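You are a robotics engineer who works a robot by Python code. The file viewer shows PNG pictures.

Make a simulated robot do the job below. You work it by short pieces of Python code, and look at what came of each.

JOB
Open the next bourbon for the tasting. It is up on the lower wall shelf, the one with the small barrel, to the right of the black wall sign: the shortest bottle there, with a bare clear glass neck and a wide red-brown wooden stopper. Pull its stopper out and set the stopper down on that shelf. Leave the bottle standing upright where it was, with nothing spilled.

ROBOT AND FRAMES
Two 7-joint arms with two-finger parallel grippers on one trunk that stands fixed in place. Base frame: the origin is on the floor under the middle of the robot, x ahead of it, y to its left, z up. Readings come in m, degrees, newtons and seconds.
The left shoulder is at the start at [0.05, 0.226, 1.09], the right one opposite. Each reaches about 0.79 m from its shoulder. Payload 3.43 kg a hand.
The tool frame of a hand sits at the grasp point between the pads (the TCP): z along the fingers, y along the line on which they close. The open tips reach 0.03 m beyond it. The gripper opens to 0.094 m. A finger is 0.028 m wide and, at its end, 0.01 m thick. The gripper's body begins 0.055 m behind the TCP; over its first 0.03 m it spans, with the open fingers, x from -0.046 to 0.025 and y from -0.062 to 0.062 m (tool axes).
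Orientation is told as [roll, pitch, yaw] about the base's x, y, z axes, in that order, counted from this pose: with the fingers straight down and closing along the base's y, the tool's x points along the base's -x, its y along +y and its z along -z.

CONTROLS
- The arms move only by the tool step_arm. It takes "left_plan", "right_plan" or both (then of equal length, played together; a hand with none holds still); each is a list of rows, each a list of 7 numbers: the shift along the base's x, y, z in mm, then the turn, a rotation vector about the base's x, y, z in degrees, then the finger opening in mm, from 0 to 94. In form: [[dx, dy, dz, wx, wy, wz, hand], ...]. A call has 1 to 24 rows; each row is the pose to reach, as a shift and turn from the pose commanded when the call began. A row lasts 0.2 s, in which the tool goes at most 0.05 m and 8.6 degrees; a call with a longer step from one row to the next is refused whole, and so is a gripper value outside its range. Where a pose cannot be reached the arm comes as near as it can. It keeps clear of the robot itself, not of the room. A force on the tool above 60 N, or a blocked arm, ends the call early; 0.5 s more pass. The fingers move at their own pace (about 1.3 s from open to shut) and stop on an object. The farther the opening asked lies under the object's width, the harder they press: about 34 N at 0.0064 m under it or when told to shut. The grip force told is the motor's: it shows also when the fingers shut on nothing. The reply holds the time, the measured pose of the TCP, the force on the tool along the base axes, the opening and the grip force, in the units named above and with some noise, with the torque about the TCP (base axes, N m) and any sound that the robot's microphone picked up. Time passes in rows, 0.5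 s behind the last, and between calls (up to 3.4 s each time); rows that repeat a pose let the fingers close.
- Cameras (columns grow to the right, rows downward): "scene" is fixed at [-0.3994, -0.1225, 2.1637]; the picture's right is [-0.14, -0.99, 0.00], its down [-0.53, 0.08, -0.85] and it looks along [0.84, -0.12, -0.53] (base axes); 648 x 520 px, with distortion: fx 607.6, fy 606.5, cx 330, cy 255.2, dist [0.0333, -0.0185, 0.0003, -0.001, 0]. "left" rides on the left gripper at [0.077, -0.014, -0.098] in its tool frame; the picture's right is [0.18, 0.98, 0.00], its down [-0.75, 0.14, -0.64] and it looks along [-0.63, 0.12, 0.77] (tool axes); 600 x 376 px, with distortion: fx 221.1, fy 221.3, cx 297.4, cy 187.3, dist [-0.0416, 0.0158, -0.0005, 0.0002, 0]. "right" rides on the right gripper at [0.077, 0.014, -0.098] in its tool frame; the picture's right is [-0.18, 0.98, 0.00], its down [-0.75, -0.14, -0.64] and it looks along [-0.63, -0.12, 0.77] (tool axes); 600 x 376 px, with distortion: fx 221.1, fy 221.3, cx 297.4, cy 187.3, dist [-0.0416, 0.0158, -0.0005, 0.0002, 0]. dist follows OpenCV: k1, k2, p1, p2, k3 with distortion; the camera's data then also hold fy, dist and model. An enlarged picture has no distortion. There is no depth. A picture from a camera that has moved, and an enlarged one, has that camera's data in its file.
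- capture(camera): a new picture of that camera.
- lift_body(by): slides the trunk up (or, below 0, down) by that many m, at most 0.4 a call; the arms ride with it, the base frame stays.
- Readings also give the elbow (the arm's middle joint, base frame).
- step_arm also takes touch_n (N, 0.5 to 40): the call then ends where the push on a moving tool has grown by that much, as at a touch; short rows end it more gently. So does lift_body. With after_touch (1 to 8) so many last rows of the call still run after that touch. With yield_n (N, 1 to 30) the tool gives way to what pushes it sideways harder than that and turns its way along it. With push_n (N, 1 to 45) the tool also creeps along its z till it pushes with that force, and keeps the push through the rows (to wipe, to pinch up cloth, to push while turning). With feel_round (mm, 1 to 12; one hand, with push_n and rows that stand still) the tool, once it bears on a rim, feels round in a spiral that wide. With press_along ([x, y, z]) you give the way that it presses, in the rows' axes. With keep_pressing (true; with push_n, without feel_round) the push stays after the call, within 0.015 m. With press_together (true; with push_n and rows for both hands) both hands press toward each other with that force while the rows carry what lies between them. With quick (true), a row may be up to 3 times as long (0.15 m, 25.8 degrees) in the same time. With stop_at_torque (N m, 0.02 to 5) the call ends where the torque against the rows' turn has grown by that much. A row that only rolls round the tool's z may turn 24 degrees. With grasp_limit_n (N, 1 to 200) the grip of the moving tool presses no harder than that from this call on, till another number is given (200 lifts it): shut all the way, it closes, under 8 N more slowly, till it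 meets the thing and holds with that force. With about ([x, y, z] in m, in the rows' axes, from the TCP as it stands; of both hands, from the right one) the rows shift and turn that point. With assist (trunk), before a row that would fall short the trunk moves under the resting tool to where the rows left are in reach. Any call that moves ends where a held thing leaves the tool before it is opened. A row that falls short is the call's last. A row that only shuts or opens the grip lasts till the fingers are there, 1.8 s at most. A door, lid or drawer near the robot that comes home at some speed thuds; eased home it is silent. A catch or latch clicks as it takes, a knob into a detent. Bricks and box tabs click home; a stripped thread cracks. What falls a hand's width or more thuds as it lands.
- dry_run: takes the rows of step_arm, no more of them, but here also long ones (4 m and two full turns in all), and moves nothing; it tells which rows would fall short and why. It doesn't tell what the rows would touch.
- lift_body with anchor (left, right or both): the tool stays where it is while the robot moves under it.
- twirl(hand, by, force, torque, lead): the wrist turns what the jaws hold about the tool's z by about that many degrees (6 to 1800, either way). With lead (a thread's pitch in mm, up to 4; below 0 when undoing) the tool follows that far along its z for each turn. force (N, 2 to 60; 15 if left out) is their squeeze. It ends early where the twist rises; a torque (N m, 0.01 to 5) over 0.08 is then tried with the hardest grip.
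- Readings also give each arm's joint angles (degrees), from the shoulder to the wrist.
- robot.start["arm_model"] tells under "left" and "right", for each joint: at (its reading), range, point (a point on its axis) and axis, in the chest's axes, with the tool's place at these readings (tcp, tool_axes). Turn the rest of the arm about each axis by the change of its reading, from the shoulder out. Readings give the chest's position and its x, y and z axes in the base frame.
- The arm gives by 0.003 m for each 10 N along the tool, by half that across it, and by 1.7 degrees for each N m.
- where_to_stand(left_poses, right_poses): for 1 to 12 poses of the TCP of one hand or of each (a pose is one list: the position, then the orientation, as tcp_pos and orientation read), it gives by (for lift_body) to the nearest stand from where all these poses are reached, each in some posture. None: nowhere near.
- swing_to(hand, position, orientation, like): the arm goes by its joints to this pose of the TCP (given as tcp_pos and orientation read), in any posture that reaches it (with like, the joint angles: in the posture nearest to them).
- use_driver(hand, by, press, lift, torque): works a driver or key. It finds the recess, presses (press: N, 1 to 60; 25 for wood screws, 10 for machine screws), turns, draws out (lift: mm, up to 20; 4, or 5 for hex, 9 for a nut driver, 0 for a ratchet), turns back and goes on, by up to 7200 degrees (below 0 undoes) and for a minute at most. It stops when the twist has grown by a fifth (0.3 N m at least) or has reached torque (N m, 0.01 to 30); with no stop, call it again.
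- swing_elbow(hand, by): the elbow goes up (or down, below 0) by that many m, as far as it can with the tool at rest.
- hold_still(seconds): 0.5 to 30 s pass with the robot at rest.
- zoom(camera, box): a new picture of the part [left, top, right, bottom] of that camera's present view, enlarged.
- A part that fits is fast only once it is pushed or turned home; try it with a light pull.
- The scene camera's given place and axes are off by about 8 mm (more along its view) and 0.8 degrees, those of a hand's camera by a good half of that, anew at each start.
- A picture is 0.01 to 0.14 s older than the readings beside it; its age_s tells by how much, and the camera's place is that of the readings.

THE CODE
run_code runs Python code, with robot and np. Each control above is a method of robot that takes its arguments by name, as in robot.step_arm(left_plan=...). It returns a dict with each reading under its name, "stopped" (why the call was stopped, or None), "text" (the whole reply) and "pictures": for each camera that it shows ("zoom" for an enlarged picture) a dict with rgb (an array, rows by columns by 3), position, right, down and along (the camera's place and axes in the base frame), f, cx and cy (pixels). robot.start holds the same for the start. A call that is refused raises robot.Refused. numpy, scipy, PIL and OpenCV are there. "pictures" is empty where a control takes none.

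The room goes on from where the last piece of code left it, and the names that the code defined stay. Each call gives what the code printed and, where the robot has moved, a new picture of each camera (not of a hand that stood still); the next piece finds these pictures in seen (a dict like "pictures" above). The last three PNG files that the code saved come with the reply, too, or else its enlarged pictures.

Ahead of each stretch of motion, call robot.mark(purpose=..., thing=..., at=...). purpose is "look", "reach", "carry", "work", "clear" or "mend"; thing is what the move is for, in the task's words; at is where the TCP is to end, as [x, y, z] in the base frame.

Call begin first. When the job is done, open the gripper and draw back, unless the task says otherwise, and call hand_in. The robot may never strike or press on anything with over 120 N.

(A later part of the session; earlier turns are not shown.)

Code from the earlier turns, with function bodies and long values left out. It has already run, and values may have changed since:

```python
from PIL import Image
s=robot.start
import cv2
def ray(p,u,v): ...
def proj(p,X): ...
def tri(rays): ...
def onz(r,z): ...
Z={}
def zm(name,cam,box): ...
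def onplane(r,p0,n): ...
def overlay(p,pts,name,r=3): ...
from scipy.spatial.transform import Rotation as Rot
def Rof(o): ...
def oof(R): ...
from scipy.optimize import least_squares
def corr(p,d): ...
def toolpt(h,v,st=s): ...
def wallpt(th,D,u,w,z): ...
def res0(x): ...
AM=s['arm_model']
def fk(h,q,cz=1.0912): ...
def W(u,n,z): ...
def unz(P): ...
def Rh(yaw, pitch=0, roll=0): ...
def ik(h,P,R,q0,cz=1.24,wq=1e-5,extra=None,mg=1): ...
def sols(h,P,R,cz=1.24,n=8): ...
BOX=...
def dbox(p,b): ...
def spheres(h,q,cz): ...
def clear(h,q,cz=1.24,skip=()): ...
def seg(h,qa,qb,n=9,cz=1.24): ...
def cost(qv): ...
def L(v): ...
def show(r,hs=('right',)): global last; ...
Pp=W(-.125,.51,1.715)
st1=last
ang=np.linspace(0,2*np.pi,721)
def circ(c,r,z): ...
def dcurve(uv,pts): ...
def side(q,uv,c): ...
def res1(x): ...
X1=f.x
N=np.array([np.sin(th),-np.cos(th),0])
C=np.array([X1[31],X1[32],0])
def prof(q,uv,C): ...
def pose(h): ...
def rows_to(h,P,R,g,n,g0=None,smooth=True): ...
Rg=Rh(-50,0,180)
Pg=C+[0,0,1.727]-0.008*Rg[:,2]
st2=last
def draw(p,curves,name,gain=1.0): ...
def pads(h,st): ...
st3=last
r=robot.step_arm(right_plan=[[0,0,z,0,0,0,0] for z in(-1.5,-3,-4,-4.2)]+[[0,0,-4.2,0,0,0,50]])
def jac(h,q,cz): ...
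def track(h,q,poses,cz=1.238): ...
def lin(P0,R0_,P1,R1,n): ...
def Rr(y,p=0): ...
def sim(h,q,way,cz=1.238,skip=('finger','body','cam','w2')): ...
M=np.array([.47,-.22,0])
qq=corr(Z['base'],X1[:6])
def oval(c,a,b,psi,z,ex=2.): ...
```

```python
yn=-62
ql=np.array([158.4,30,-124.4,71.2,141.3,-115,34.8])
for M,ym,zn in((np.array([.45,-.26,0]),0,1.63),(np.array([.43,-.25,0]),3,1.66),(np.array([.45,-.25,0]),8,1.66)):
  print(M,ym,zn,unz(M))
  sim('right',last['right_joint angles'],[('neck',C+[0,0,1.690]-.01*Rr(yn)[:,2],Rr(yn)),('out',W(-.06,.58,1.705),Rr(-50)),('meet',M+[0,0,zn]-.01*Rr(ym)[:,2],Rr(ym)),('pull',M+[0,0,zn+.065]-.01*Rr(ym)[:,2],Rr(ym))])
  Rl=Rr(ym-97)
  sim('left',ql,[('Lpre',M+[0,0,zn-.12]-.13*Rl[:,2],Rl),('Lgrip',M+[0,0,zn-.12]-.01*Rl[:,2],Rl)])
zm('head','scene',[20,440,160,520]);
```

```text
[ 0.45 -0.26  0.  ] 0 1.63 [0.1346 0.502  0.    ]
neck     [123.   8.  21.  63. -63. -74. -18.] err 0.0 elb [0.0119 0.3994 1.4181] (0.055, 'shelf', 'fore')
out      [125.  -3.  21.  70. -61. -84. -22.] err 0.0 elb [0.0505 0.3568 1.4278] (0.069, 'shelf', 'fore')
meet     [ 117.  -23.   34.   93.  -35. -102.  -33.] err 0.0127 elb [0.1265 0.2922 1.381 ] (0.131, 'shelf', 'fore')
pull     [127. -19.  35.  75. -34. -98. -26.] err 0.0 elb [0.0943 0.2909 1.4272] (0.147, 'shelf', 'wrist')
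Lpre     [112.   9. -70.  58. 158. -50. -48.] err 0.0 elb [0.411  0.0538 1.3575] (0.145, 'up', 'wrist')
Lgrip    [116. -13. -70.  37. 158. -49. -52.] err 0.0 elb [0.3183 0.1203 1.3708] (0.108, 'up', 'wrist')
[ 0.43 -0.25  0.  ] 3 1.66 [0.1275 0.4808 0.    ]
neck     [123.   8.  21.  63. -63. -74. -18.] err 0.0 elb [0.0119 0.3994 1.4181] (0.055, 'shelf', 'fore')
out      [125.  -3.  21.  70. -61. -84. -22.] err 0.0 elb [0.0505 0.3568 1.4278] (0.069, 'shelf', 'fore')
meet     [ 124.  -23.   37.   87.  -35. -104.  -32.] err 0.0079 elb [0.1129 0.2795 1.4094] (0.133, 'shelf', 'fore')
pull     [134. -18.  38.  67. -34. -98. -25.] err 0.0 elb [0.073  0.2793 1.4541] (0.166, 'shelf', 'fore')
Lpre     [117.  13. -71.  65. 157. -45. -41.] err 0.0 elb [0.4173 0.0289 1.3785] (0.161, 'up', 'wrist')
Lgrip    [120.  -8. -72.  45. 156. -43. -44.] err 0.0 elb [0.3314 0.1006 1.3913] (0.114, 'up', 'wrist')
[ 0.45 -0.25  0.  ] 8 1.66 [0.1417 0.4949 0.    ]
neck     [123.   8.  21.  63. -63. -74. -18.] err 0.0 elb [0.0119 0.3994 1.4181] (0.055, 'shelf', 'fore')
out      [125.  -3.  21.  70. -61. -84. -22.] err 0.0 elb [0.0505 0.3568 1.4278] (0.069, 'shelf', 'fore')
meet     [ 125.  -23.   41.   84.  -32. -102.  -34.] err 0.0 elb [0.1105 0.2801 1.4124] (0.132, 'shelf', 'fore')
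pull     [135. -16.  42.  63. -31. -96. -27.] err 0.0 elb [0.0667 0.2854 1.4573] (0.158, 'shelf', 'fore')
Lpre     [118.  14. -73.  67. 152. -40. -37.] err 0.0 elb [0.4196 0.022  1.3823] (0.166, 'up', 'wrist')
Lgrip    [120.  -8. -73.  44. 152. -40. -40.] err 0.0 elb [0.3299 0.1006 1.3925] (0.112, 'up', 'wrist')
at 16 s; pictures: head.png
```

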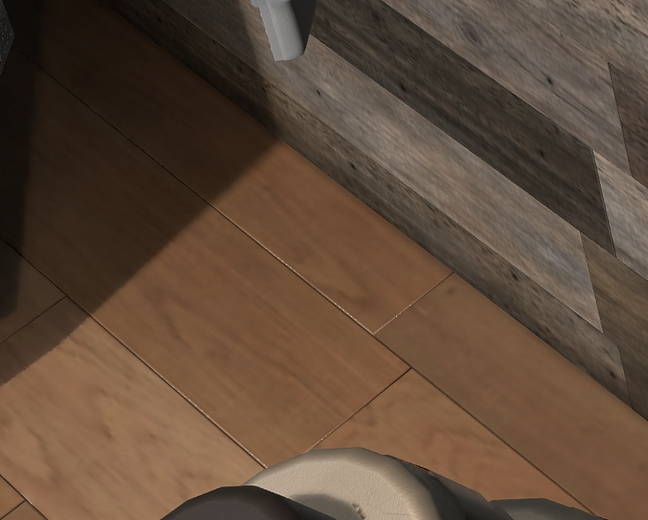

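```python
def pose(h):
    P,R,_=fk(h,np.array(last[h+'_joint angles']),1.239)
    return .7*P+.3*np.array(last[h+'_tcp_pos']),Rof(last[h+'_orientation'])
print(pose('left')[0],last['left_tcp_pos'])
C1=C+np.array([-.0005,.0002,0])
Rn=Rr(yn);Pn=C1+[0,0,1.690]-.008*Rn[:,2]
robot.mark(purpose='reach',thing="the bourbon bottle's neck",at=L(Pn))
rows=rows_to('right',Pn,Rn,44,5,50)
r=robot.step_arm(right_plan=rows);show(r)
zm('h7','right',[180,90,420,240])
draw(corr(Z['h7'],X1[6:12]),[circ(C1,.0169,1.7122)[::8],circ(C1,.016,1.7261)[::8],circ(C1,.0088,1.698)[::12]],'h7',1.7)
p,R=pose('right');print(R.T@(C1+[0,0,1.7122]-p))
```

```text
[0.3812 0.2256 1.4356] [0.3815, 0.225, 1.436]
t 17.0 stopped None chest [-0.0007, 0.0008, 1.2387]
  right [0.3649, -0.5563, 1.6888] unz [-0.135   0.6515  1.6888] [-13.8, -89.9, -48.2] F [0.0, 0.4, 0.4] M [-0.04, 0.01, 0.0] w 0.0438 0.0
    q [123.0, 8.1, 21.3, 63.3, -63.3, -73.6, -17.4] elbow [0.0146 0.4006 1.4194] (0.06, 'shelf', 'fore')
[-0.023  -0.0008  0.0072]
at 17 s; pictures: scene, right, h7.png
```

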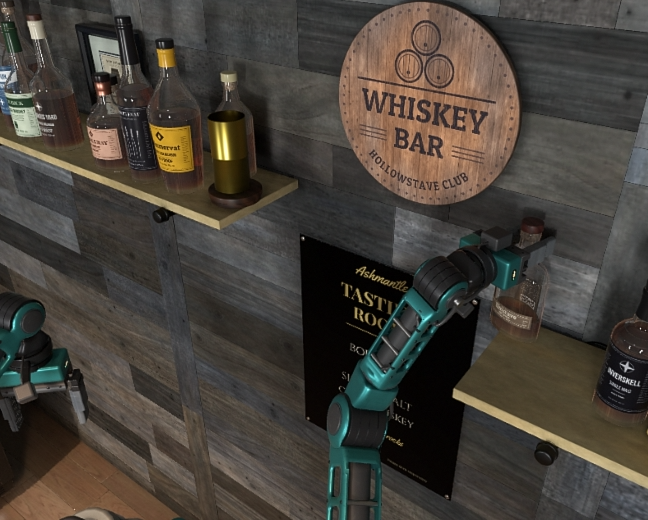

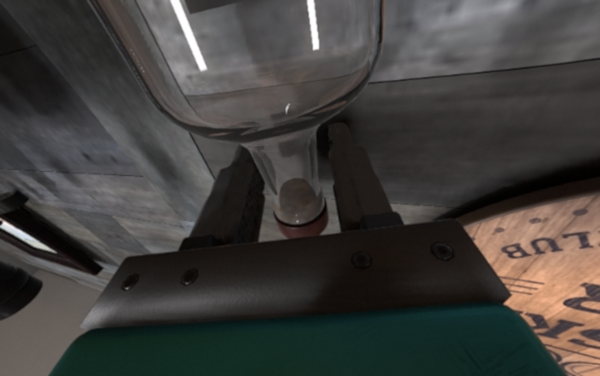

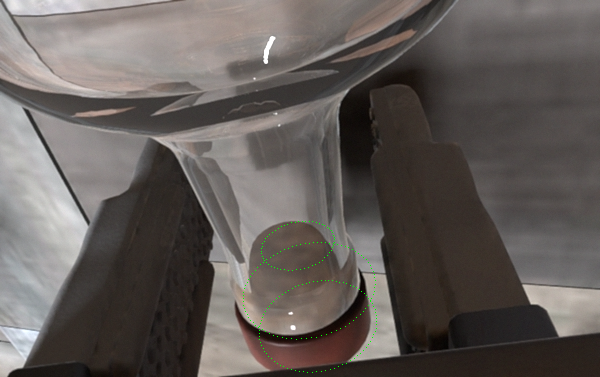

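```python
CAMT={}
for h,nm in(('right','f1'),('left','f2')):
    R=Rof(s[h+'_orientation']);p=Z[nm]
    CAMT[h]={'position':R.T@(p['position']-np.array(s[h+'_tcp_pos'])),**{k:R.T@p[k] for k in('right','down','along')}};print(CAMT[h])
R=Rof(last['right_orientation']);p=Z['h7'];print(R.T@(p['position']-np.array(last['right_tcp_pos'])),[R.T@p[k] for k in('right','down','along')])
R=Rof(st3['right_orientation']);p=Z['h3'];print(R.T@(p['position']-np.array(st3['right_tcp_pos'])),[R.T@p[k] for k in('right','down','along')])
CAMT['right']['position']=np.array([.077,.014,-.098]);CAMT['left']['position']=np.array([.077,-.014,-.098])
def tcam(nm,h='right'):
    p=dict(Z[nm]);p.update(CAMT[h]);return corr(p,X1[6:12] if h=='right' else X1[12:18])
def cyl_tool(nm,uvL,uvR,r,h='right'):
    q=tcam(nm,h);a=[]
    for uv in(uvL,uvR):
        o,d=ray(q,*uv);a.append(np.arctan2(d[1],d[2]))
    m=np.mean(a);dist=r/np.sin(abs(a[1]-a[0])/2)
    return np.degrees(m),o[1]+dist*np.sin(m),o[2]+dist*np.cos(m)
print('h4 (gripped)',cyl_tool('h4',(191,205),(367,160),.0169))
print('h7',cyl_tool('h7',(236,312),(369,305),.0169))
```

```text
{'position': array([ 0.0749,  0.0153, -0.0986]), 'right': array([-0.1857,  0.9826, -0.0005]), 'down': array([-0.7517, -0.1425, -0.644 ]), 'along': array([-0.6329, -0.1192,  0.765 ])}
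{'position': array([ 0.0763, -0.0145, -0.0963]), 'right': array([ 0.1849,  0.9828, -0.0002]), 'down': array([-0.7542,  0.1417, -0.6411]), 'along': array([-0.6301,  0.1187,  0.7674])}
[ 0.0764  0.0142 -0.0983] [array([-0.187 ,  0.9824,  0.0004]), array([-0.7529, -0.1431, -0.6423]), array([-0.6309, -0.1204,  0.7664])]
[ 0.0763  0.0144 -0.0985] [array([-0.1843,  0.9828, -0.0025]), array([-0.7536, -0.1429, -0.6417]), array([-0.631 , -0.1165,  0.7669])]
h4 (gripped) (np.float64(-9.47326220102165), np.float64(-0.0019963096792447125), np.float64(0.009437423907863104))
h7 (np.float64(-10.303767468187807), np.float64(-0.0030889434872996818), np.float64(0.0071972885383313895))
at 17 s; pictures: none, as the robot has not moved
```

```python
CAMT['right'].update(right=np.array([-.1854,.9827,0]),down=np.array([-.7533,-.1421,-.6421]),along=np.array([-.631,-.119,.7666]))
robot.mark(purpose='reach',thing="the bourbon bottle's neck",at=L(Pn))
dy=-0.0015*Rn[:,1]*1000
r=robot.step_arm(right_plan=[[dy[0],dy[1],.5,0,0,0,40],[dy[0],dy[1],.5,0,0,0,0]],grasp_limit_n=36);show(r)
stN=last;zm('hN','right',[180,90,420,240]);zm('baseN','scene',[472,280,559,350]);picN=robot.capture(camera='right')['pictures']['right']
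PN,RN=pose('right');print(PN)
M=np.array([.45,-.25,0]);ym=5;zn=1.665;Rm=Rr(ym);Pm=M+[0,0,zn]-.008*Rm[:,2]
from scipy.interpolate import PchipInterpolator
def path_rows(h,way,n,g,g0=None,ease=True):
    # way: list of (P,R); smooth curve by arc length, eased at both ends
    p0,r0=pose(h);K=[np.zeros(6)]+[np.r_[(np.array(P)-p0)*1000,Rot.from_matrix(R@r0.T).as_rotvec(degrees=True)] for P,R in way]
    K=np.array(K);ds=np.linalg.norm(np.diff(K,axis=0)*[1,1,1,3,3,3],axis=1);S=np.r_[0,np.cumsum(ds)]/ds.sum()
    f=PchipInterpolator(S,K);a=np.arange(1,n+1)/n
    e=(1-np.cos(np.pi*a))/2 if ease else a
    return [L(np.r_[f(x),g if g0 is None else g0+(g-g0)*t]) for x,t in zip(e,a)]
def simrows(h,rows,skip=('finger','body','cam','w2'),every=3):
    p0,r0=pose(h);ps=[(p0+np.array(x[:3])/1000,Rot.from_rotvec(x[3:6],degrees=True).as_matrix()@r0) for x in rows]
    Q=track(h,last[h+'_joint angles'],ps,1.239)
    for i,(q,(P,R)) in enumerate(zip(Q,ps)):
        if i%every==every-1 or i==len(Q)-1: print(i,unz(P),np.round(q),clear(h,q,1.239,skip))
    d=np.diff(np.r_[np.zeros((1,7)),rows],axis=0);print('max step',np.linalg.norm(d[:,:3],axis=1).max(),np.linalg.norm(d[:,3:6],axis=1).max())
rows=path_rows('right',[(PN+[0,0,.014],RN),(PN+[0,0,.022]-.035*N,RN),(W(-.03,.56,1.705),Rr(-40)),(Pm,Rm)],22,0)
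simrows('right',rows);print(robot.dry_run(right_plan=rows)['text'])
```

```text
t 17.8 stopped None chest [-0.0006, 0.0009, 1.2387]
  right [0.3624, -0.5563, 1.6891] unz [-0.1368  0.6497  1.6891] [-23.6, -89.9, -38.5] F [0.6, 0.2, -0.4] M [-0.02, 0.02, -0.04] w 0.0333 33.9
    q [123.0, 8.1, 21.2, 63.7, -63.3, -73.7, -17.6] elbow [0.0097 0.401  1.4165] (0.06, 'shelf', 'fore')
[ 0.3624 -0.556   1.6896]
2 [-0.1368  0.6481  1.7054] [126.   9.  20.  58. -64. -73. -16.] (0.06, 'shelf', 'fore')
5 [-0.1235  0.6038  1.7114] [127.   4.  19.  65. -65. -79. -19.] (0.087, 'shelf', 'fore')
8 [-0.0607  0.5732  1.7077] [126.  -3.  22.  71. -60. -85. -23.] (0.124, 'shelf', 'fore')
11 [0.0075 0.5426 1.7   ] [126. -11.  26.  76. -53. -91. -27.] (0.151, 'shelf', 'fore')
14 [0.0681 0.5162 1.6867] [125. -17.  31.  80. -45. -96. -29.] (0.165, 'shelf', 'fore')
17 [0.1126 0.4983 1.6731] [125. -21.  36.  82. -38. -99. -31.] (0.166, 'shelf', 'fore')
20 [0.1341 0.4903 1.6655] [ 124.  -23.   39.   83.  -34. -100.  -32.] (0.164, 'shelf', 'fore')
21 [0.1355 0.4898 1.665 ] [ 124.  -23.   40.   83.  -33. -100.  -32.] (0.164, 'shelf', 'fore')
max step 26.094696280638757 5.977874741609699
every row is in reach
at 18 s; pictures: scene, right, hN.png, baseN.png
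```

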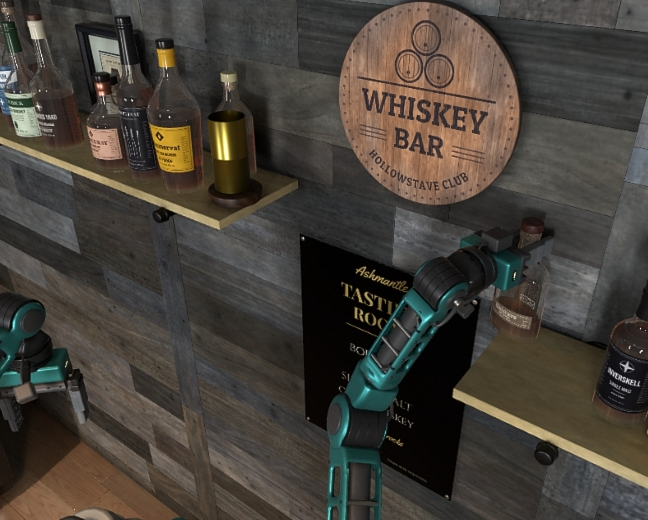

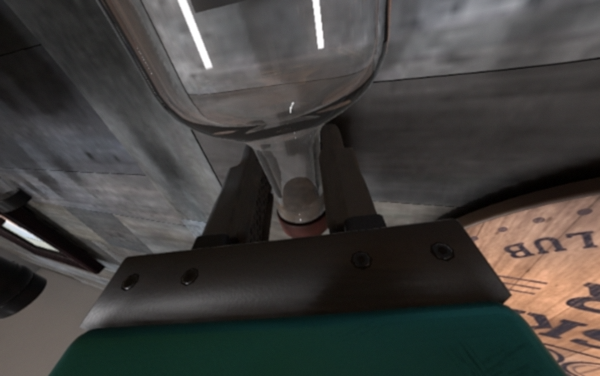

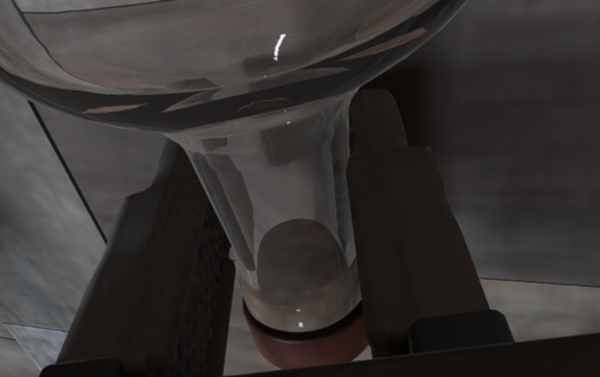

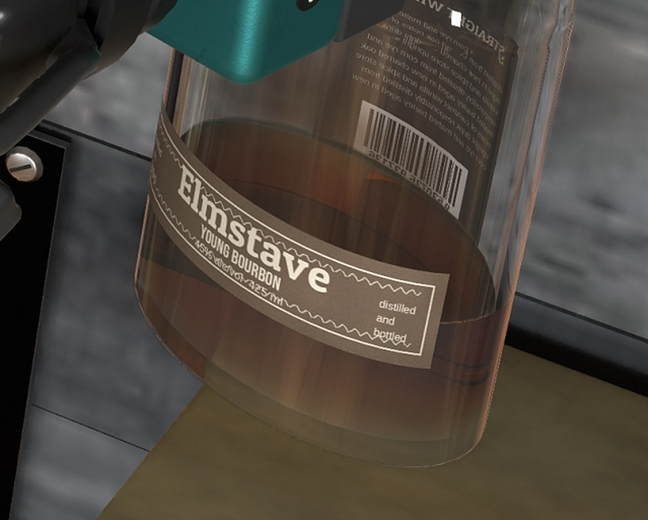

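```python
Rl=Rr(ym-97);Pl=M+[0,0,zn-.12]-.01*Rl[:,2]
lrows=path_rows('left',[(Pl-.13*Rl[:,2],Rl)],22,94)
simrows('left',lrows,skip=())
d=robot.dry_run(right_plan=rows,left_plan=lrows);print(d['text'])
if 'every row' in d['text']:
    robot.mark(purpose='carry',thing="the bourbon bottle",at=L(Pm))
    r=robot.step_arm(right_plan=rows,left_plan=lrows);show(r,('right','left'))
    st4=last;zm('m1','scene',[250,170,450,380]);zm('hM','right',[180,90,420,240])
```

```text
2 [0.4208 0.1229 1.4406] [ 158.   30. -122.   72.  142. -112.   34.] (0.285, 'up', 'body')
5 [0.3972 0.1598 1.4545] [ 157.   31. -117.   73.  144. -101.   30.] (0.267, 'up', 'body')
8 [0.3627 0.2138 1.4749] [ 154.   33. -109.   76.  146.  -84.   22.] (0.245, 'up', 'body')
11 [0.3234 0.2752 1.4981] [ 146.   33. -101.   79.  148.  -64.   10.] (0.207, 'up', 'finger')
14 [0.2865 0.3329 1.5199] [134.  28. -90.  77. 151. -49.  -9.] (0.142, 'up', 'finger')
17 [0.2587 0.3764 1.5363] [122.  20. -78.  69. 155. -45. -29.] (0.101, 'up', 'body')
20 [0.2449 0.3979 1.5444] [117.  14. -72.  63. 156. -46. -40.] (0.077, 'up', 'body')
21 [0.244  0.3994 1.545 ] [117.  13. -72.  62. 156. -46. -41.] (0.076, 'up', 'body')
max step 25.664439270979535 8.617374201324784
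every row is in reach
t 23.2 stopped None chest [-0.0004, 0.0006, 1.2388]
  right [0.4406, -0.251, 1.6643] unz [0.1343 0.489  1.6643] [-8.3, -89.8, 13.4] F [-0.2, -0.4, 0.6] M [-0.04, 0.03, -0.01] w 0.0313 33.9
    q [119.1, -15.2, 27.2, 83.1, -21.2, -105.2, -23.6] elbow [0.1038 0.3213 1.3969] (0.154, 'shelf', 'fore')
  left [0.4537, -0.1089, 1.5454] unz [0.244  0.3977 1.5454] [83.3, -89.9, -175.3] F [0.7, -0.9, 0.1] M [0.02, 0.02, 0.0] w 0.094 0.1
    q [110.5, 10.2, -58.1, 62.3, 138.6, -50.0, -32.7] elbow [0.4192 0.0473 1.3541] (0.161, 'up', 'wrist')
at 23 s; pictures: scene, right, left, m1.png, hM.png
```

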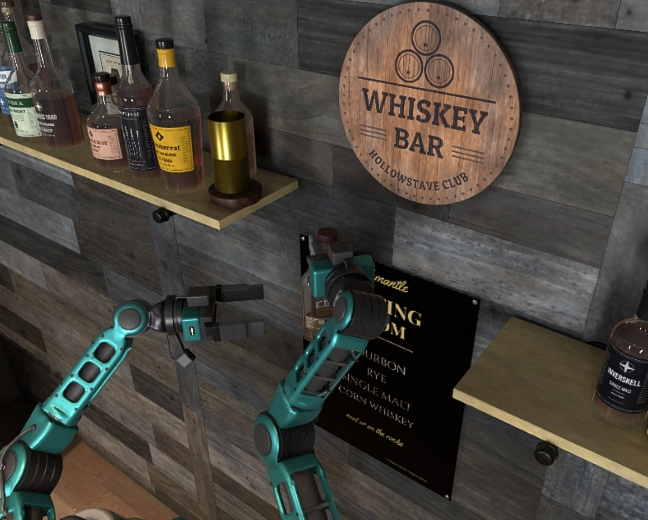

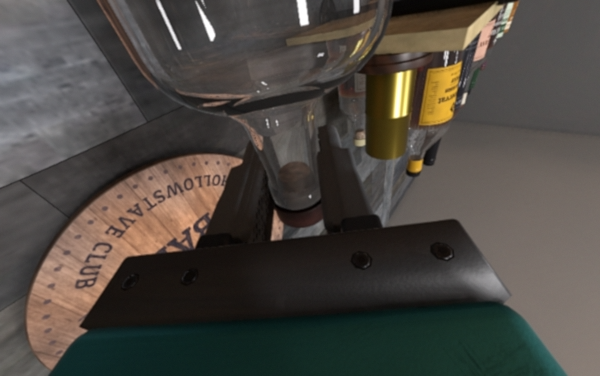

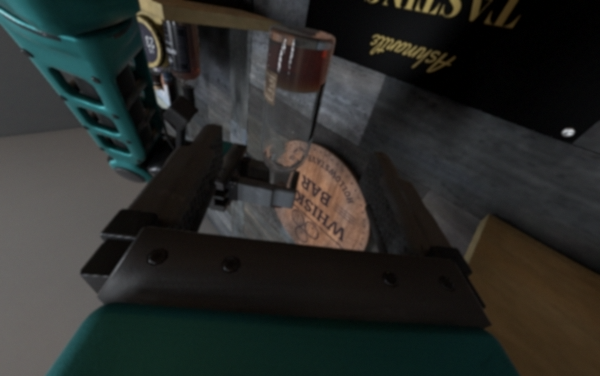

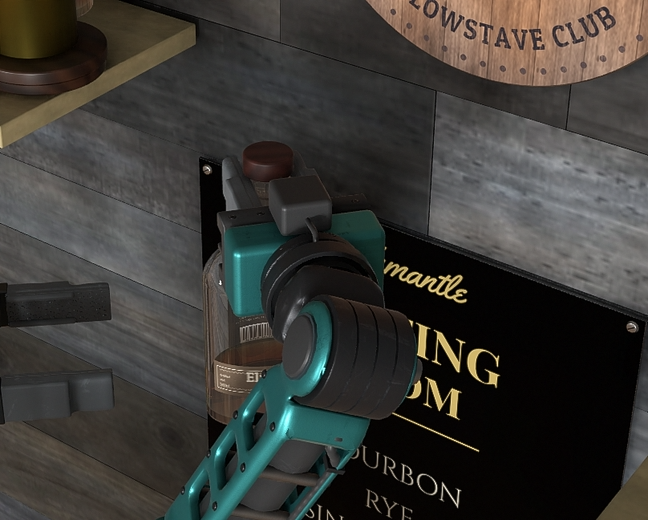

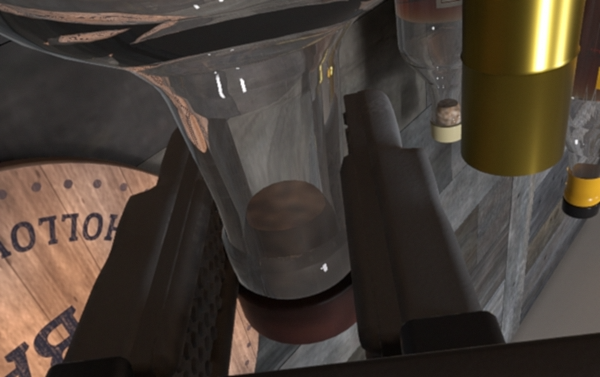

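```python
print(last['text'])
zm('hM2','right',[180,90,420,240]);zm('lM','left',[140,15,440,225]);zm('m2','scene',[290,215,370,279])
for nm in('hM2','lM'):
    Image.fromarray(np.clip(Z[nm]['rgb']*1.7,0,255).astype('uint8')).save(nm+'.png')
```

```text
t: 23.2
left_tcp_pos: [0.4537, -0.1089, 1.5454]
left_orientation: [83.3, -89.9, -175.3]
left_contact_force: [0.7, -0.9, 0.1]
left_moment: [0.02, 0.02, 0.0]
left_grip_width: 0.094
left_grasp_force: 0.1
left_joint angles: [110.5, 10.2, -58.1, 62.3, 138.6, -50.0, -32.7]
left_elbow: [0.33, 0.2628, 1.3541]
right_tcp_pos: [0.4406, -0.251, 1.6643]
right_orientation: [-8.3, -89.8, 13.4]
right_contact_force: [-0.2, -0.4, 0.6]
right_moment: [-0.04, 0.03, -0.01]
right_grip_width: 0.0313
right_grasp_force: 33.9
right_joint angles: [119.1, -15.2, 27.2, 83.1, -21.2, -105.2, -23.6]
right_elbow: [0.3005, -0.1539, 1.3969]
left joints allow a turn about the tool's z of: [150.0, -210.0]
right joints allow a turn about the tool's z of: [40.0, -200.0]
trunk travel left (down, up): [-0.266, 0.001]
chest position: [-0.0004, 0.0006, 1.2388]
chest axes: [[1.0, 0.0, -0.0003], [0.0, 1.0, 0.0002], [0.0003, -0.0002, 1.0]]
at 23 s; pictures: m2.png, hM2.png, lM.png
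```

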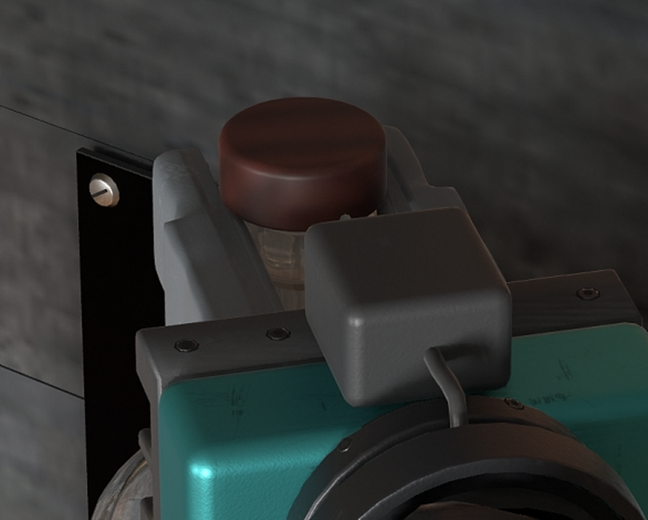

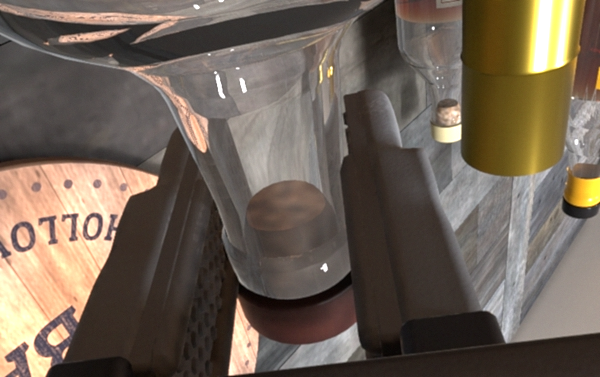

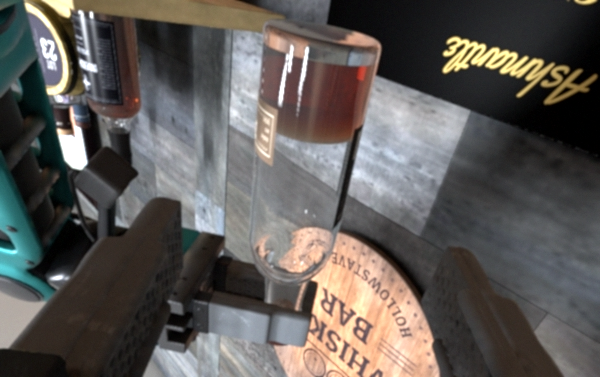

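```python
def wcam(nm,h,st=None):
    st=st or last
    P=fk(h,np.array(st[h+'_joint angles']),1.239)[0]*.7+.3*np.array(st[h+'_tcp_pos']);R=Rof(st[h+'_orientation'])
    q=tcam(nm,h);q['position']=P+R@q['position']
    for k in('right','down','along'):q[k]=R@q[k]
    return q
def bpts(x,pts): return x[:3]+pts@(Rot.from_rotvec([x[3],x[4],0]).as_matrix()@Rot.from_euler('z',x[5]).as_matrix()).T
O=np.zeros(3)
from scipy.spatial import ConvexHull
def hull(uv):
    v=uv[ConvexHull(uv).vertices];return np.r_[v,v[:1]]
def body(a=.048,b=.030): return np.r_[oval(O,a,b,0,-.192)[::6],oval(O,a,b,0,-.085)[::6],oval(O,a-.005,b-.004,0,-.200)[::6]]
Z['rM']=robot.capture(camera='right')['pictures']['right']
def resb(x):
    r=[];q=corr(Z['m2'],X1[:6])
    r+=list(dcurve(proj(q,bpts(x,circ(O,.0166,0))),[(232,210),(260,226),(295,231)])/2)
    r+=list(dcurve(proj(q,bpts(x,circ(O,.0159,.014))),[(232,117),(265,101),(305,97),(345,104),(374,120)])/2)
    q=wcam('hM2','right')
    r+=list(dcurve(proj(q,bpts(x,circ(O,.0159,.014))),[(250,323),(275,341),(300,344),(325,339),(345,328)])/2)
    r+=list(dcurve(proj(q,bpts(x,circ(O,.0154,0))),[(255,293),(285,299),(315,295),(340,283)])/2)
    q=wcam('lM','left');B=body(x[6],x[7])
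    r+=list(dcurve(hull(proj(q,bpts(x,B))),[(264,45),(260,95),(252,190),(378,62),(363,130),(345,205),(300,23),(340,28)])/2)
    q=wcam('rM','right')
    r+=list(dcurve(hull(proj(q,bpts(x,B))),[(101,5),(125,52),(392,5)])/1.5)
    q=corr(Z['m1'],X1[:6])
    r+=list(dcurve(hull(proj(q,bpts(x,B))),[(203,290),(208,400),(222,422)])/1.5)
    r+=[(x[6]-.048)/.002,(x[7]-.03)/.002,(x[5]-np.radians(88))/.06]
    return np.array(r)
f=least_squares(resb,np.r_[.45,-.25,1.68,0,0,np.radians(88),.048,.03],x_scale=.01);xb=f.x;print(xb,np.degrees(xb[3:6]),np.round(f.fun,1))
p,R=pose('right');print('cap bottom in tool',R.T@(xb[:3]-p));print('body',bpts(xb,np.array([[0,0,-.135],[0,0,-.2]])))
draw(wcam('lM','left'),[bpts(xb,body(xb[6],xb[7]))]+pads('right',last),'ov',1.7)
```

```text
[ 0.4402 -0.255   1.6773 -0.6936 -0.2159  3.2444  0.043   0.1291] [-39.7431 -12.3691 185.8883] [ 17.9   2.3 -15.3  15.5  11.1   5.4   6.4  14.  -23.1  -8.8   3.8  10.2   6.1  -1.4   7.   -3.9 -11.7 -21.5 -14.4  -3.4  21.5  17.   12.4  -8.7
  10.9  76.1  47.6 -96.5 -20.2 -27.7 -34.5  -2.5  49.6  28.5]
cap bottom in tool [-0.0122 -0.0039 -0.0007]
body [[ 0.4669 -0.3406  1.5764]
 [ 0.4797 -0.3818  1.5278]]
at 23 s; pictures: ov.png
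```

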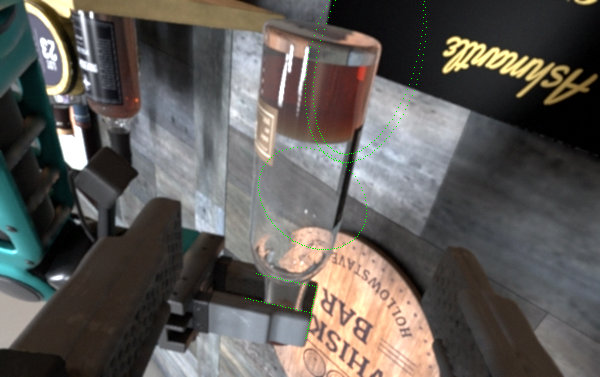

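```python
def und(p,pts):
    K=np.array([[p['f'],0,p['cx']],[0,p['fy'],p['cy']],[0,0,1.]])
    return cv2.undistortPoints(np.array(pts,float)[:,None],K,np.array(p['dist'],float),P=K)[:,0]
qm2=corr(Z['m2'],X1[:6]);qh=wcam('hM2','right');qlm=wcam('lM','left');qr=wcam('rM','right');qr['dist']=None;qm1=corr(Z['m1'],X1[:6])
ru=und(Z['rM'],[(101,5),(125,52),(392,5)])
def resb(x):
    r=[]
    r+=list(dcurve(proj(qm2,bpts(x,circ(O,.0166,0))),[(232,210),(260,226),(295,231)])/2)
    r+=list(dcurve(proj(qm2,bpts(x,circ(O,.0159,.014))),[(232,117),(265,101),(305,97),(345,104),(374,120)])/2)
    r+=list(dcurve(proj(qh,bpts(x,circ(O,.0159,.014))),[(250,323),(275,341),(300,344),(325,339),(345,328)])/2)
    r+=list(dcurve(proj(qh,bpts(x,circ(O,.0154,0))),[(255,293),(285,299),(315,295),(340,283)])/2)
    B=body(x[6],x[7])
    r+=list(dcurve(hull(proj(qlm,bpts(x,B))),[(264,45),(260,95),(252,190),(378,62),(363,130),(345,205),(300,23),(340,28)])/2)
    r+=list(dcurve(hull(proj(qr,bpts(x,B))),ru)/4)
    r+=list(dcurve(hull(proj(qm1,bpts(x,B))),[(203,290),(208,400),(222,422)])/1.5)
    r+=[(x[6]-.048)/.002,(x[7]-.03)/.002,(x[5]-np.radians(88))/.06]
    return np.array(r)
xi=np.r_[.45,-.25,1.68,0,0,np.radians(88),.048,.03];print(np.round(resb(xi),1))
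f=least_squares(resb,xi,x_scale=.003,loss='soft_l1',diff_step=None,jac='3-point');xb=f.x;print(xb,np.degrees(xb[3:6]),np.round(f.fun,1))
p,R=pose('right');print('cap bottom in tool',R.T@(xb[:3]-p));print('body',bpts(xb,np.array([[0,0,-.135],[0,0,-.2]])))
draw(qlm,[bpts(xb,body(xb[6],xb[7]))]+pads('right',last),'ov',1.7)
```

```text
[   3.2    5.9    6.6   -7.2   -8.9   -8.6   -7.7   -0.4   -4.7   -1.7    0.3    1.9    3.4   -0.8    2.1    3.2    3.9   -4.6   -4.1   -3.4    6.9
    5.4    4.3    6.1    4.5 7517.  7516.  7448.3    3.1    3.7   -1.4    0.     0.     0. ]
[ 1.5704 -0.7577  2.4603  0.871  -0.3505  0.2595 -0.8938  0.6356] [ 49.9039 -20.0838  14.8668] [-1938.9 -1946.3 -1948.  -1940.9 -1931.  -1926.8 -1928.  -1934.3   -66.8   -82.2   -93.5  -103.3  -110.2   -61.5   -76.5   -90.1  -100.8  -150.7
  -134.7  -110.5  -107.9   -85.7   -67.3  -146.9  -132.8   -25.5   -12.5   -49.4  -496.   -547.6  -549.8  -470.9   302.8   -21.3]
cap bottom in tool [-0.7987 -0.6055  1.0776]
body [[ 1.6111 -0.6566  2.3806]
 [ 1.6307 -0.608   2.3422]]
at 23 s; pictures: ov.png
```

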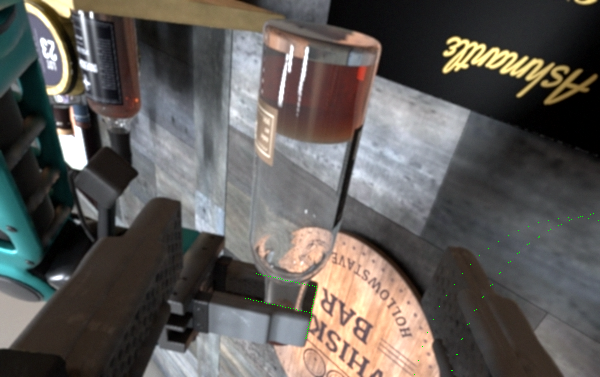

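```python
def resb(x):
    r=[]
    r+=list(dcurve(proj(qm2,bpts(x,circ(O,.0166,0))),[(232,210),(260,226),(295,231)])/3)
    r+=list(dcurve(proj(qm2,bpts(x,circ(O,.0159,.014))),[(232,117),(265,101),(305,97),(345,104),(374,120)])/3)
    r+=list(dcurve(proj(qh,bpts(x,circ(O,.0159,.014))),[(250,323),(275,341),(300,344),(325,339),(345,328)])/2)
    r+=list(dcurve(proj(qh,bpts(x,circ(O,.0154,0))),[(255,293),(285,299),(315,295),(340,283)])/2)
    B=body(x[6],x[7]);B2=np.r_[oval(O,x[6],x[7],0,-.085)[::6],oval(O,x[6],x[7],0,-.12)[::6]]
    r+=list(dcurve(hull(proj(qlm,bpts(x,B))),[(264,45),(260,95),(252,190),(378,62),(363,130),(345,205),(300,23),(340,28)])/2)
    r+=list(dcurve(hull(proj(qr,bpts(x,B2))),ru)/4)
    r+=list(dcurve(hull(proj(qm1,bpts(x,B))),[(203,290),(208,400),(222,422)])/1.5)
    r+=[(x[6]-.048)/.004,(x[7]-.03)/.004,(x[5]-np.radians(88))/.1]
    return np.array(r)
f=least_squares(resb,xi,x_scale=.003,loss='soft_l1');xb=f.x;print(xb,np.degrees(xb[3:6]),np.round(f.fun,1))
p,R=pose('right');print('cap bottom in tool',R.T@(xb[:3]-p));print('body',bpts(xb,np.array([[0,0,-.135],[0,0,-.2]])))
draw(qlm,[bpts(xb,body(xb[6],xb[7]))]+pads('right',last),'ov',1.7)
```

```text
[ 0.4486 -0.2516  1.6771 -0.0007  0.023   1.5473  0.046   0.0293] [-0.0409  1.3185 88.6539] [-0.1  0.2 -0.2  0.4 -0.  -0.5 -1.2 -1.5 -1.6 -1.2 -0.7 -0.2  0.3  0.7  1.3  0.9  0.5  0.2 -0.1 -1.   0.2 -0.1  0.3  9.3  7.7  0.7 -0.4 -5.5 -0.7
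 -0.   1.2 -0.5 -0.2  0.1]
cap bottom in tool [-0.012  -0.0012  0.008 ]
body [[ 0.4455 -0.2517  1.5421]
 [ 0.444  -0.2518  1.4771]]
at 23 s; pictures: ov.png
```

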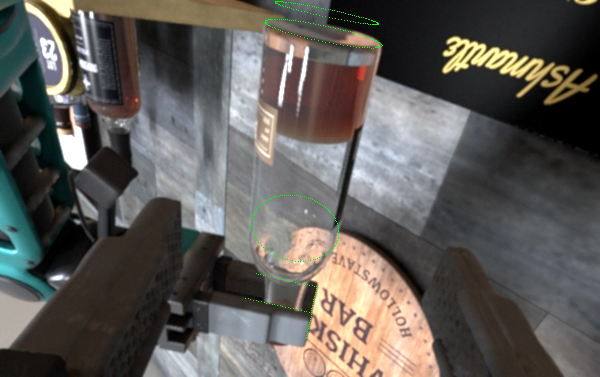

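```python
BOX['shelf']=([-1.2,.457,1.497],[-.121,.72,1.523]);BOX['pipe']=([-.295,.445,1.455],[-.245,.72,1.51])
Rl=Rr(-91.5);Pl=np.array([.4478,-.2515,1.545])-.01*Rl[:,2]
lrows=path_rows('left',[(Pl,Rl)],8,80,94)
d=robot.dry_run(left_plan=lrows);print(d['text'])
if 'every row' in d['text']:
    robot.mark(purpose='reach',thing="the bourbon bottle's body",at=L(Pl))
    r=robot.step_arm(left_plan=lrows);show(r,('right','left'))
    if r['stopped'] is None and np.linalg.norm(pose('left')[0]-Pl)<.004:
        r=robot.step_arm(left_plan=[[0,0,0,0,0,0,0]],grasp_limit_n=200);show(r,('right','left'))
    zm('m3','scene',[230,190,430,380]);zm('hM3','right',[180,90,420,240])
```

```text
every row is in reach
t 25.8 stopped None chest [-0.0003, 0.0006, 1.2382]
  right [0.4405, -0.2507, 1.6639] unz [0.1344 0.4887 1.6639] [-7.8, -89.8, 12.8] F [-0.3, 0.0, 0.3] M [0.02, 0.02, -0.02] w 0.0313 34.1
    q [119.1, -15.3, 27.2, 83.1, -21.2, -105.2, -23.5] elbow [0.1021 0.323  1.3963] (0.148, 'shelf', 'fore')
  left [0.4489, -0.2403, 1.5448] unz [0.1477 0.4873 1.5448] [-11.9, -89.8, -79.8] F [-0.3, -0.5, -0.5] M [0.01, -0.01, -0.01] w 0.0792 0.1
    q [116.2, -12.9, -58.1, 38.1, 136.7, -47.9, -38.4] elbow [0.32   0.1185 1.3751] (0.102, 'up', 'wrist')
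t 27.0 stopped None chest [-0.0003, 0.0006, 1.2382]
  right [0.4406, -0.2508, 1.6641] unz [0.1344 0.4888 1.6641] [-33.1, -89.7, 38.2] F [0.7, -0.7, -0.3] M [-0.08, -0.05, -0.02] w 0.0304 34.4
    q [119.1, -15.2, 27.2, 83.0, -21.2, -105.1, -23.6] elbow [0.101  0.3221 1.3974] (0.148, 'shelf', 'fore')
  left [0.4476, -0.2412, 1.5443] unz [0.1462 0.487  1.5443] [-8.1, -89.8, -83.4] F [-1.5, 0.1, 0.2] M [-0.01, -0.06, -0.01] w 0.0601 33.3
    q [116.0, -12.6, -58.3, 39.0, 136.3, -47.2, -37.8] elbow [0.3206 0.1156 1.3751] (0.104, 'up', 'wrist')
at 27 s; pictures: scene, right, left, m3.png, hM3.png
```

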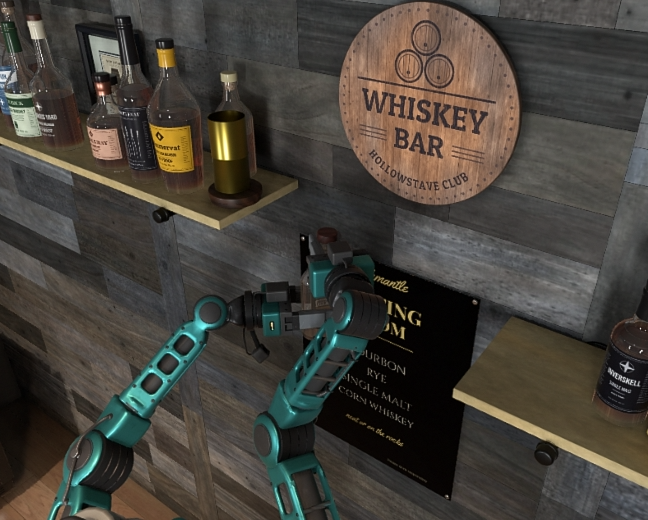

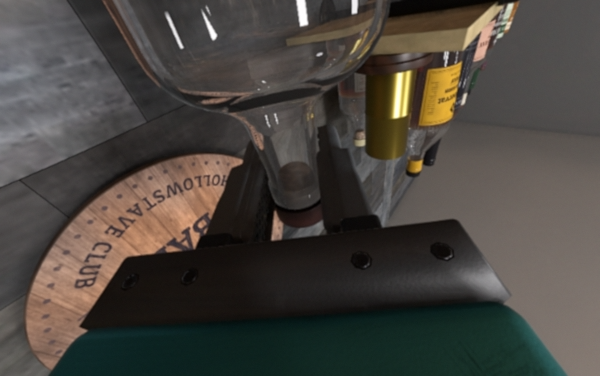

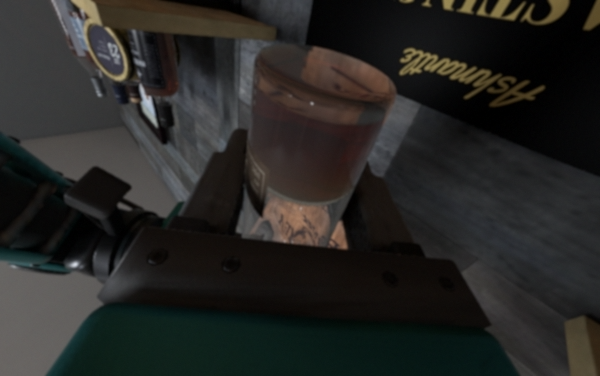

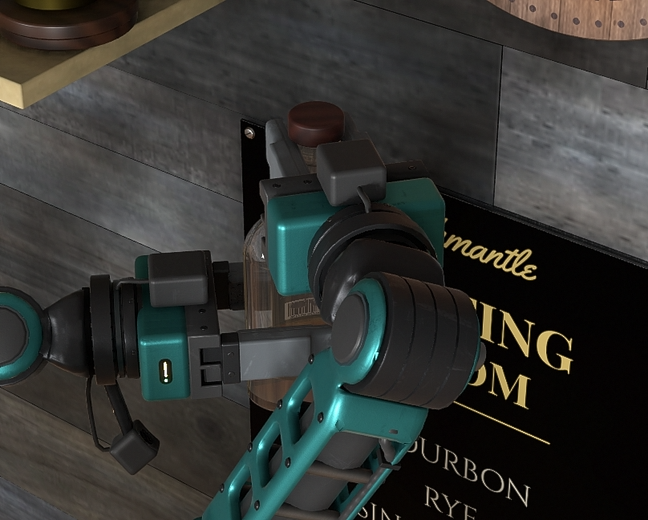

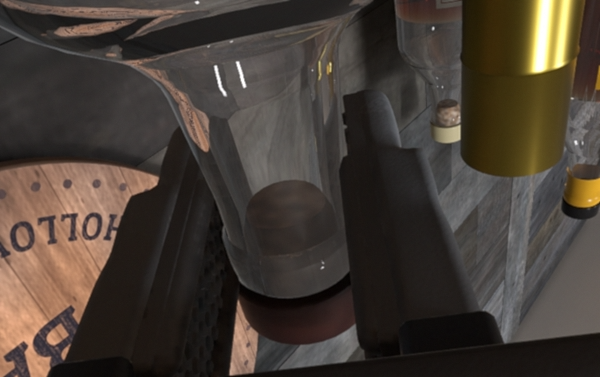

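```python
zm('lA','left',[230,25,410,138]);zm('hA','right',[180,90,420,240])
robot.mark(purpose='carry',thing="the bourbon bottle",at=L(Pl+[0,0,.003]))
r=robot.step_arm(left_plan=[[0,0,z,0,0,0,0] for z in(1.5,3,3,3)]);show(r,('right','left'));print(r['text'])
zm('lB','left',[230,25,410,138]);zm('hB','right',[180,90,420,240])
def cmp(a,b,name,gain=2.):
    A=Z[a]['rgb'].astype(float).mean(2);B=Z[b]['rgb'].astype(float).mean(2)
    Image.fromarray(np.clip(np.stack([A,B,B],2)*gain,0,255).astype('uint8')).save(name+'.png')
cmp('lA','lB','cl');cmp('hA','hB','ch')
```

```text
t 27.9 stopped None chest [-0.0003, 0.0006, 1.2382]
  right [0.4406, -0.2501, 1.6652] unz [0.1349 0.4883 1.6652] [-79.2, -89.9, 84.3] F [1.3, -0.8, 0.9] M [-0.03, -0.03, -0.06] w 0.0304 34.2
    q [119.2, -15.2, 27.2, 82.9, -21.1, -104.9, -23.5] elbow [0.1018 0.3196 1.4005] (0.148, 'shelf', 'fore')
  left [0.4493, -0.2395, 1.5458] unz [0.1486 0.487  1.5458] [60.7, -89.9, -152.1] F [-1.2, 1.2, -5.1] M [-0.05, -0.12, -0.01] w 0.0601 34.4
    q [116.2, -12.8, -58.0, 38.4, 136.2, -47.5, -38.1] elbow [0.3171 0.1196 1.3783] (0.103, 'up', 'wrist')
t: 27.9
left_tcp_pos: [0.4493, -0.2395, 1.5458]
left_orientation: [60.7, -89.9, -152.1]
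left_contact_force: [-1.2, 1.2, -5.1]
left_mean force: [-1.13, 0.67, -4.65]
left_moment: [-0.05, -0.12, -0.01]
left_grip_width: 0.0601
left_grasp_force: 34.4
left_joint angles: [116.2, -12.8, -58.0, 38.4, 136.2, -47.5, -38.1]
left_elbow: [0.3088, 0.1395, 1.3783]
right_tcp_pos: [0.4406, -0.2501, 1.6652]
right_orientation: [-79.2, -89.9, 84.3]
right_contact_force: [1.3, -0.8, 0.9]
right_mean force: [1.5, -1.08, -0.6]
right_moment: [-0.03, -0.03, -0.06]
right_grip_width: 0.0304
right_grasp_force: 34.2
right_joint angles: [119.2, -15.2, 27.2, 82.9, -21.1, -104.9, -23.5]
right_elbow: [0.2979, -0.1541, 1.4005]
left joints allow a turn about the tool's z of: [140.0, -220.0]
trunk travel left (down, up): [-0.266, 0.001]
chest position: [-0.0003, 0.0006, 1.2382]
chest axes: [[1.0, 0.0, -0.0004], [0.0, 1.0, 0.0002], [0.0004, -0.0002, 1.0]]
at 28 s; pictures: scene, right, left, hB.png, cl.png, ch.png
```

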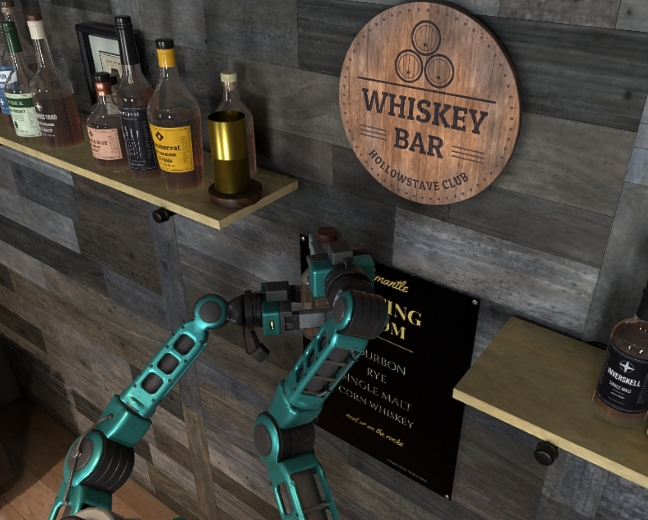

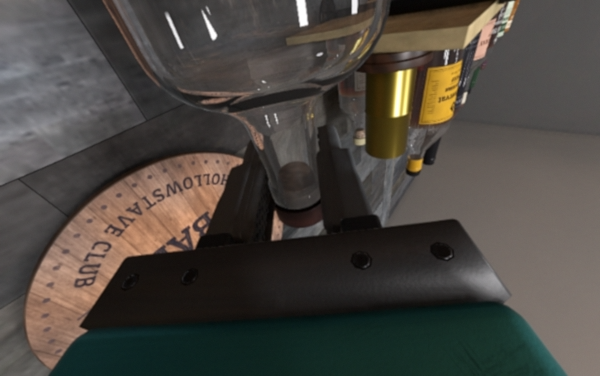

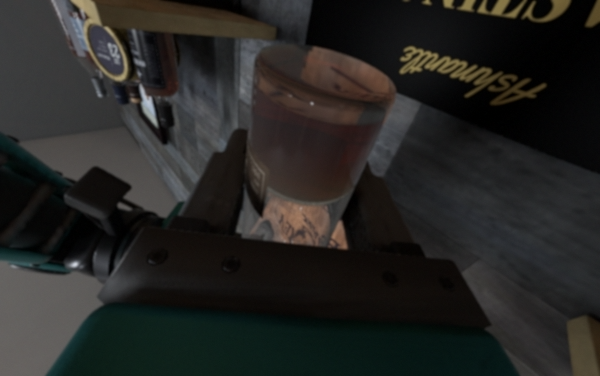

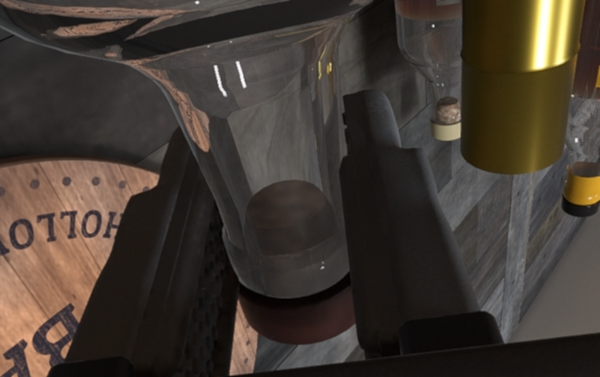

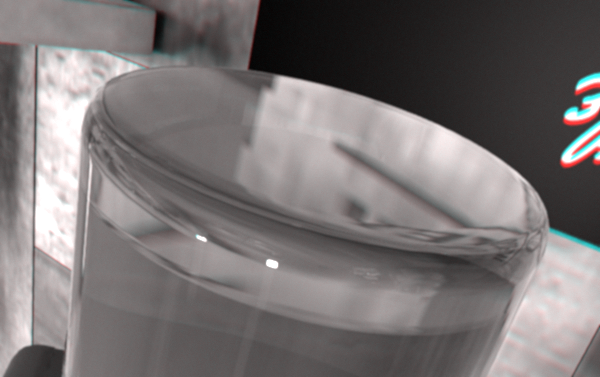

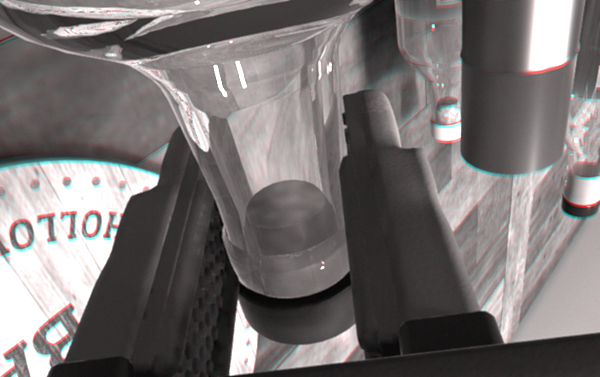

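```python
stH=last;PH,RH=pose('right')
robot.mark(purpose='reach',thing="the bourbon bottle's stopper",at=L(PH+[0,0,.026]))
r=robot.step_arm(right_plan=[[0,0,0,0,0,0,46],[0,0,8,0,0,0,46],[0,0,19,0,0,0,46],[0,0,26,0,0,0,46]]);show(r,('right','left'))
zm('lC','left',[230,25,410,138]);zm('h8','right',[200,110,400,235])
cmp('lB','lC','cl');cmp('h4','h8','ch')
```

```text
t 30.2 stopped None chest [-0.0002, 0.0006, 1.2382]
  right [0.4419, -0.2498, 1.6907] unz [0.1361 0.489  1.6907] [-56.0, -89.9, 61.1] F [-0.1, 0.2, -0.5] M [0.03, 0.0, 0.02] w 0.0459 0.0
    q [123.6, -13.3, 27.4, 75.2, -20.8, -102.5, -21.5] elbow [0.0867 0.3214 1.4175] (0.154, 'shelf', 'fore')
  left [0.4494, -0.2397, 1.5461] unz [0.1485 0.4872 1.5461] [-35.0, -89.8, -56.5] F [1.0, -0.3, -4.1] M [0.07, 0.0, 0.02] w 0.0601 33.4
    q [116.3, -12.9, -58.0, 38.2, 136.3, -47.7, -37.9] elbow [0.3175 0.1183 1.3775] (0.103, 'up', 'wrist')
at 30 s; pictures: scene, right, left, h8.png, cl.png, ch.png
```

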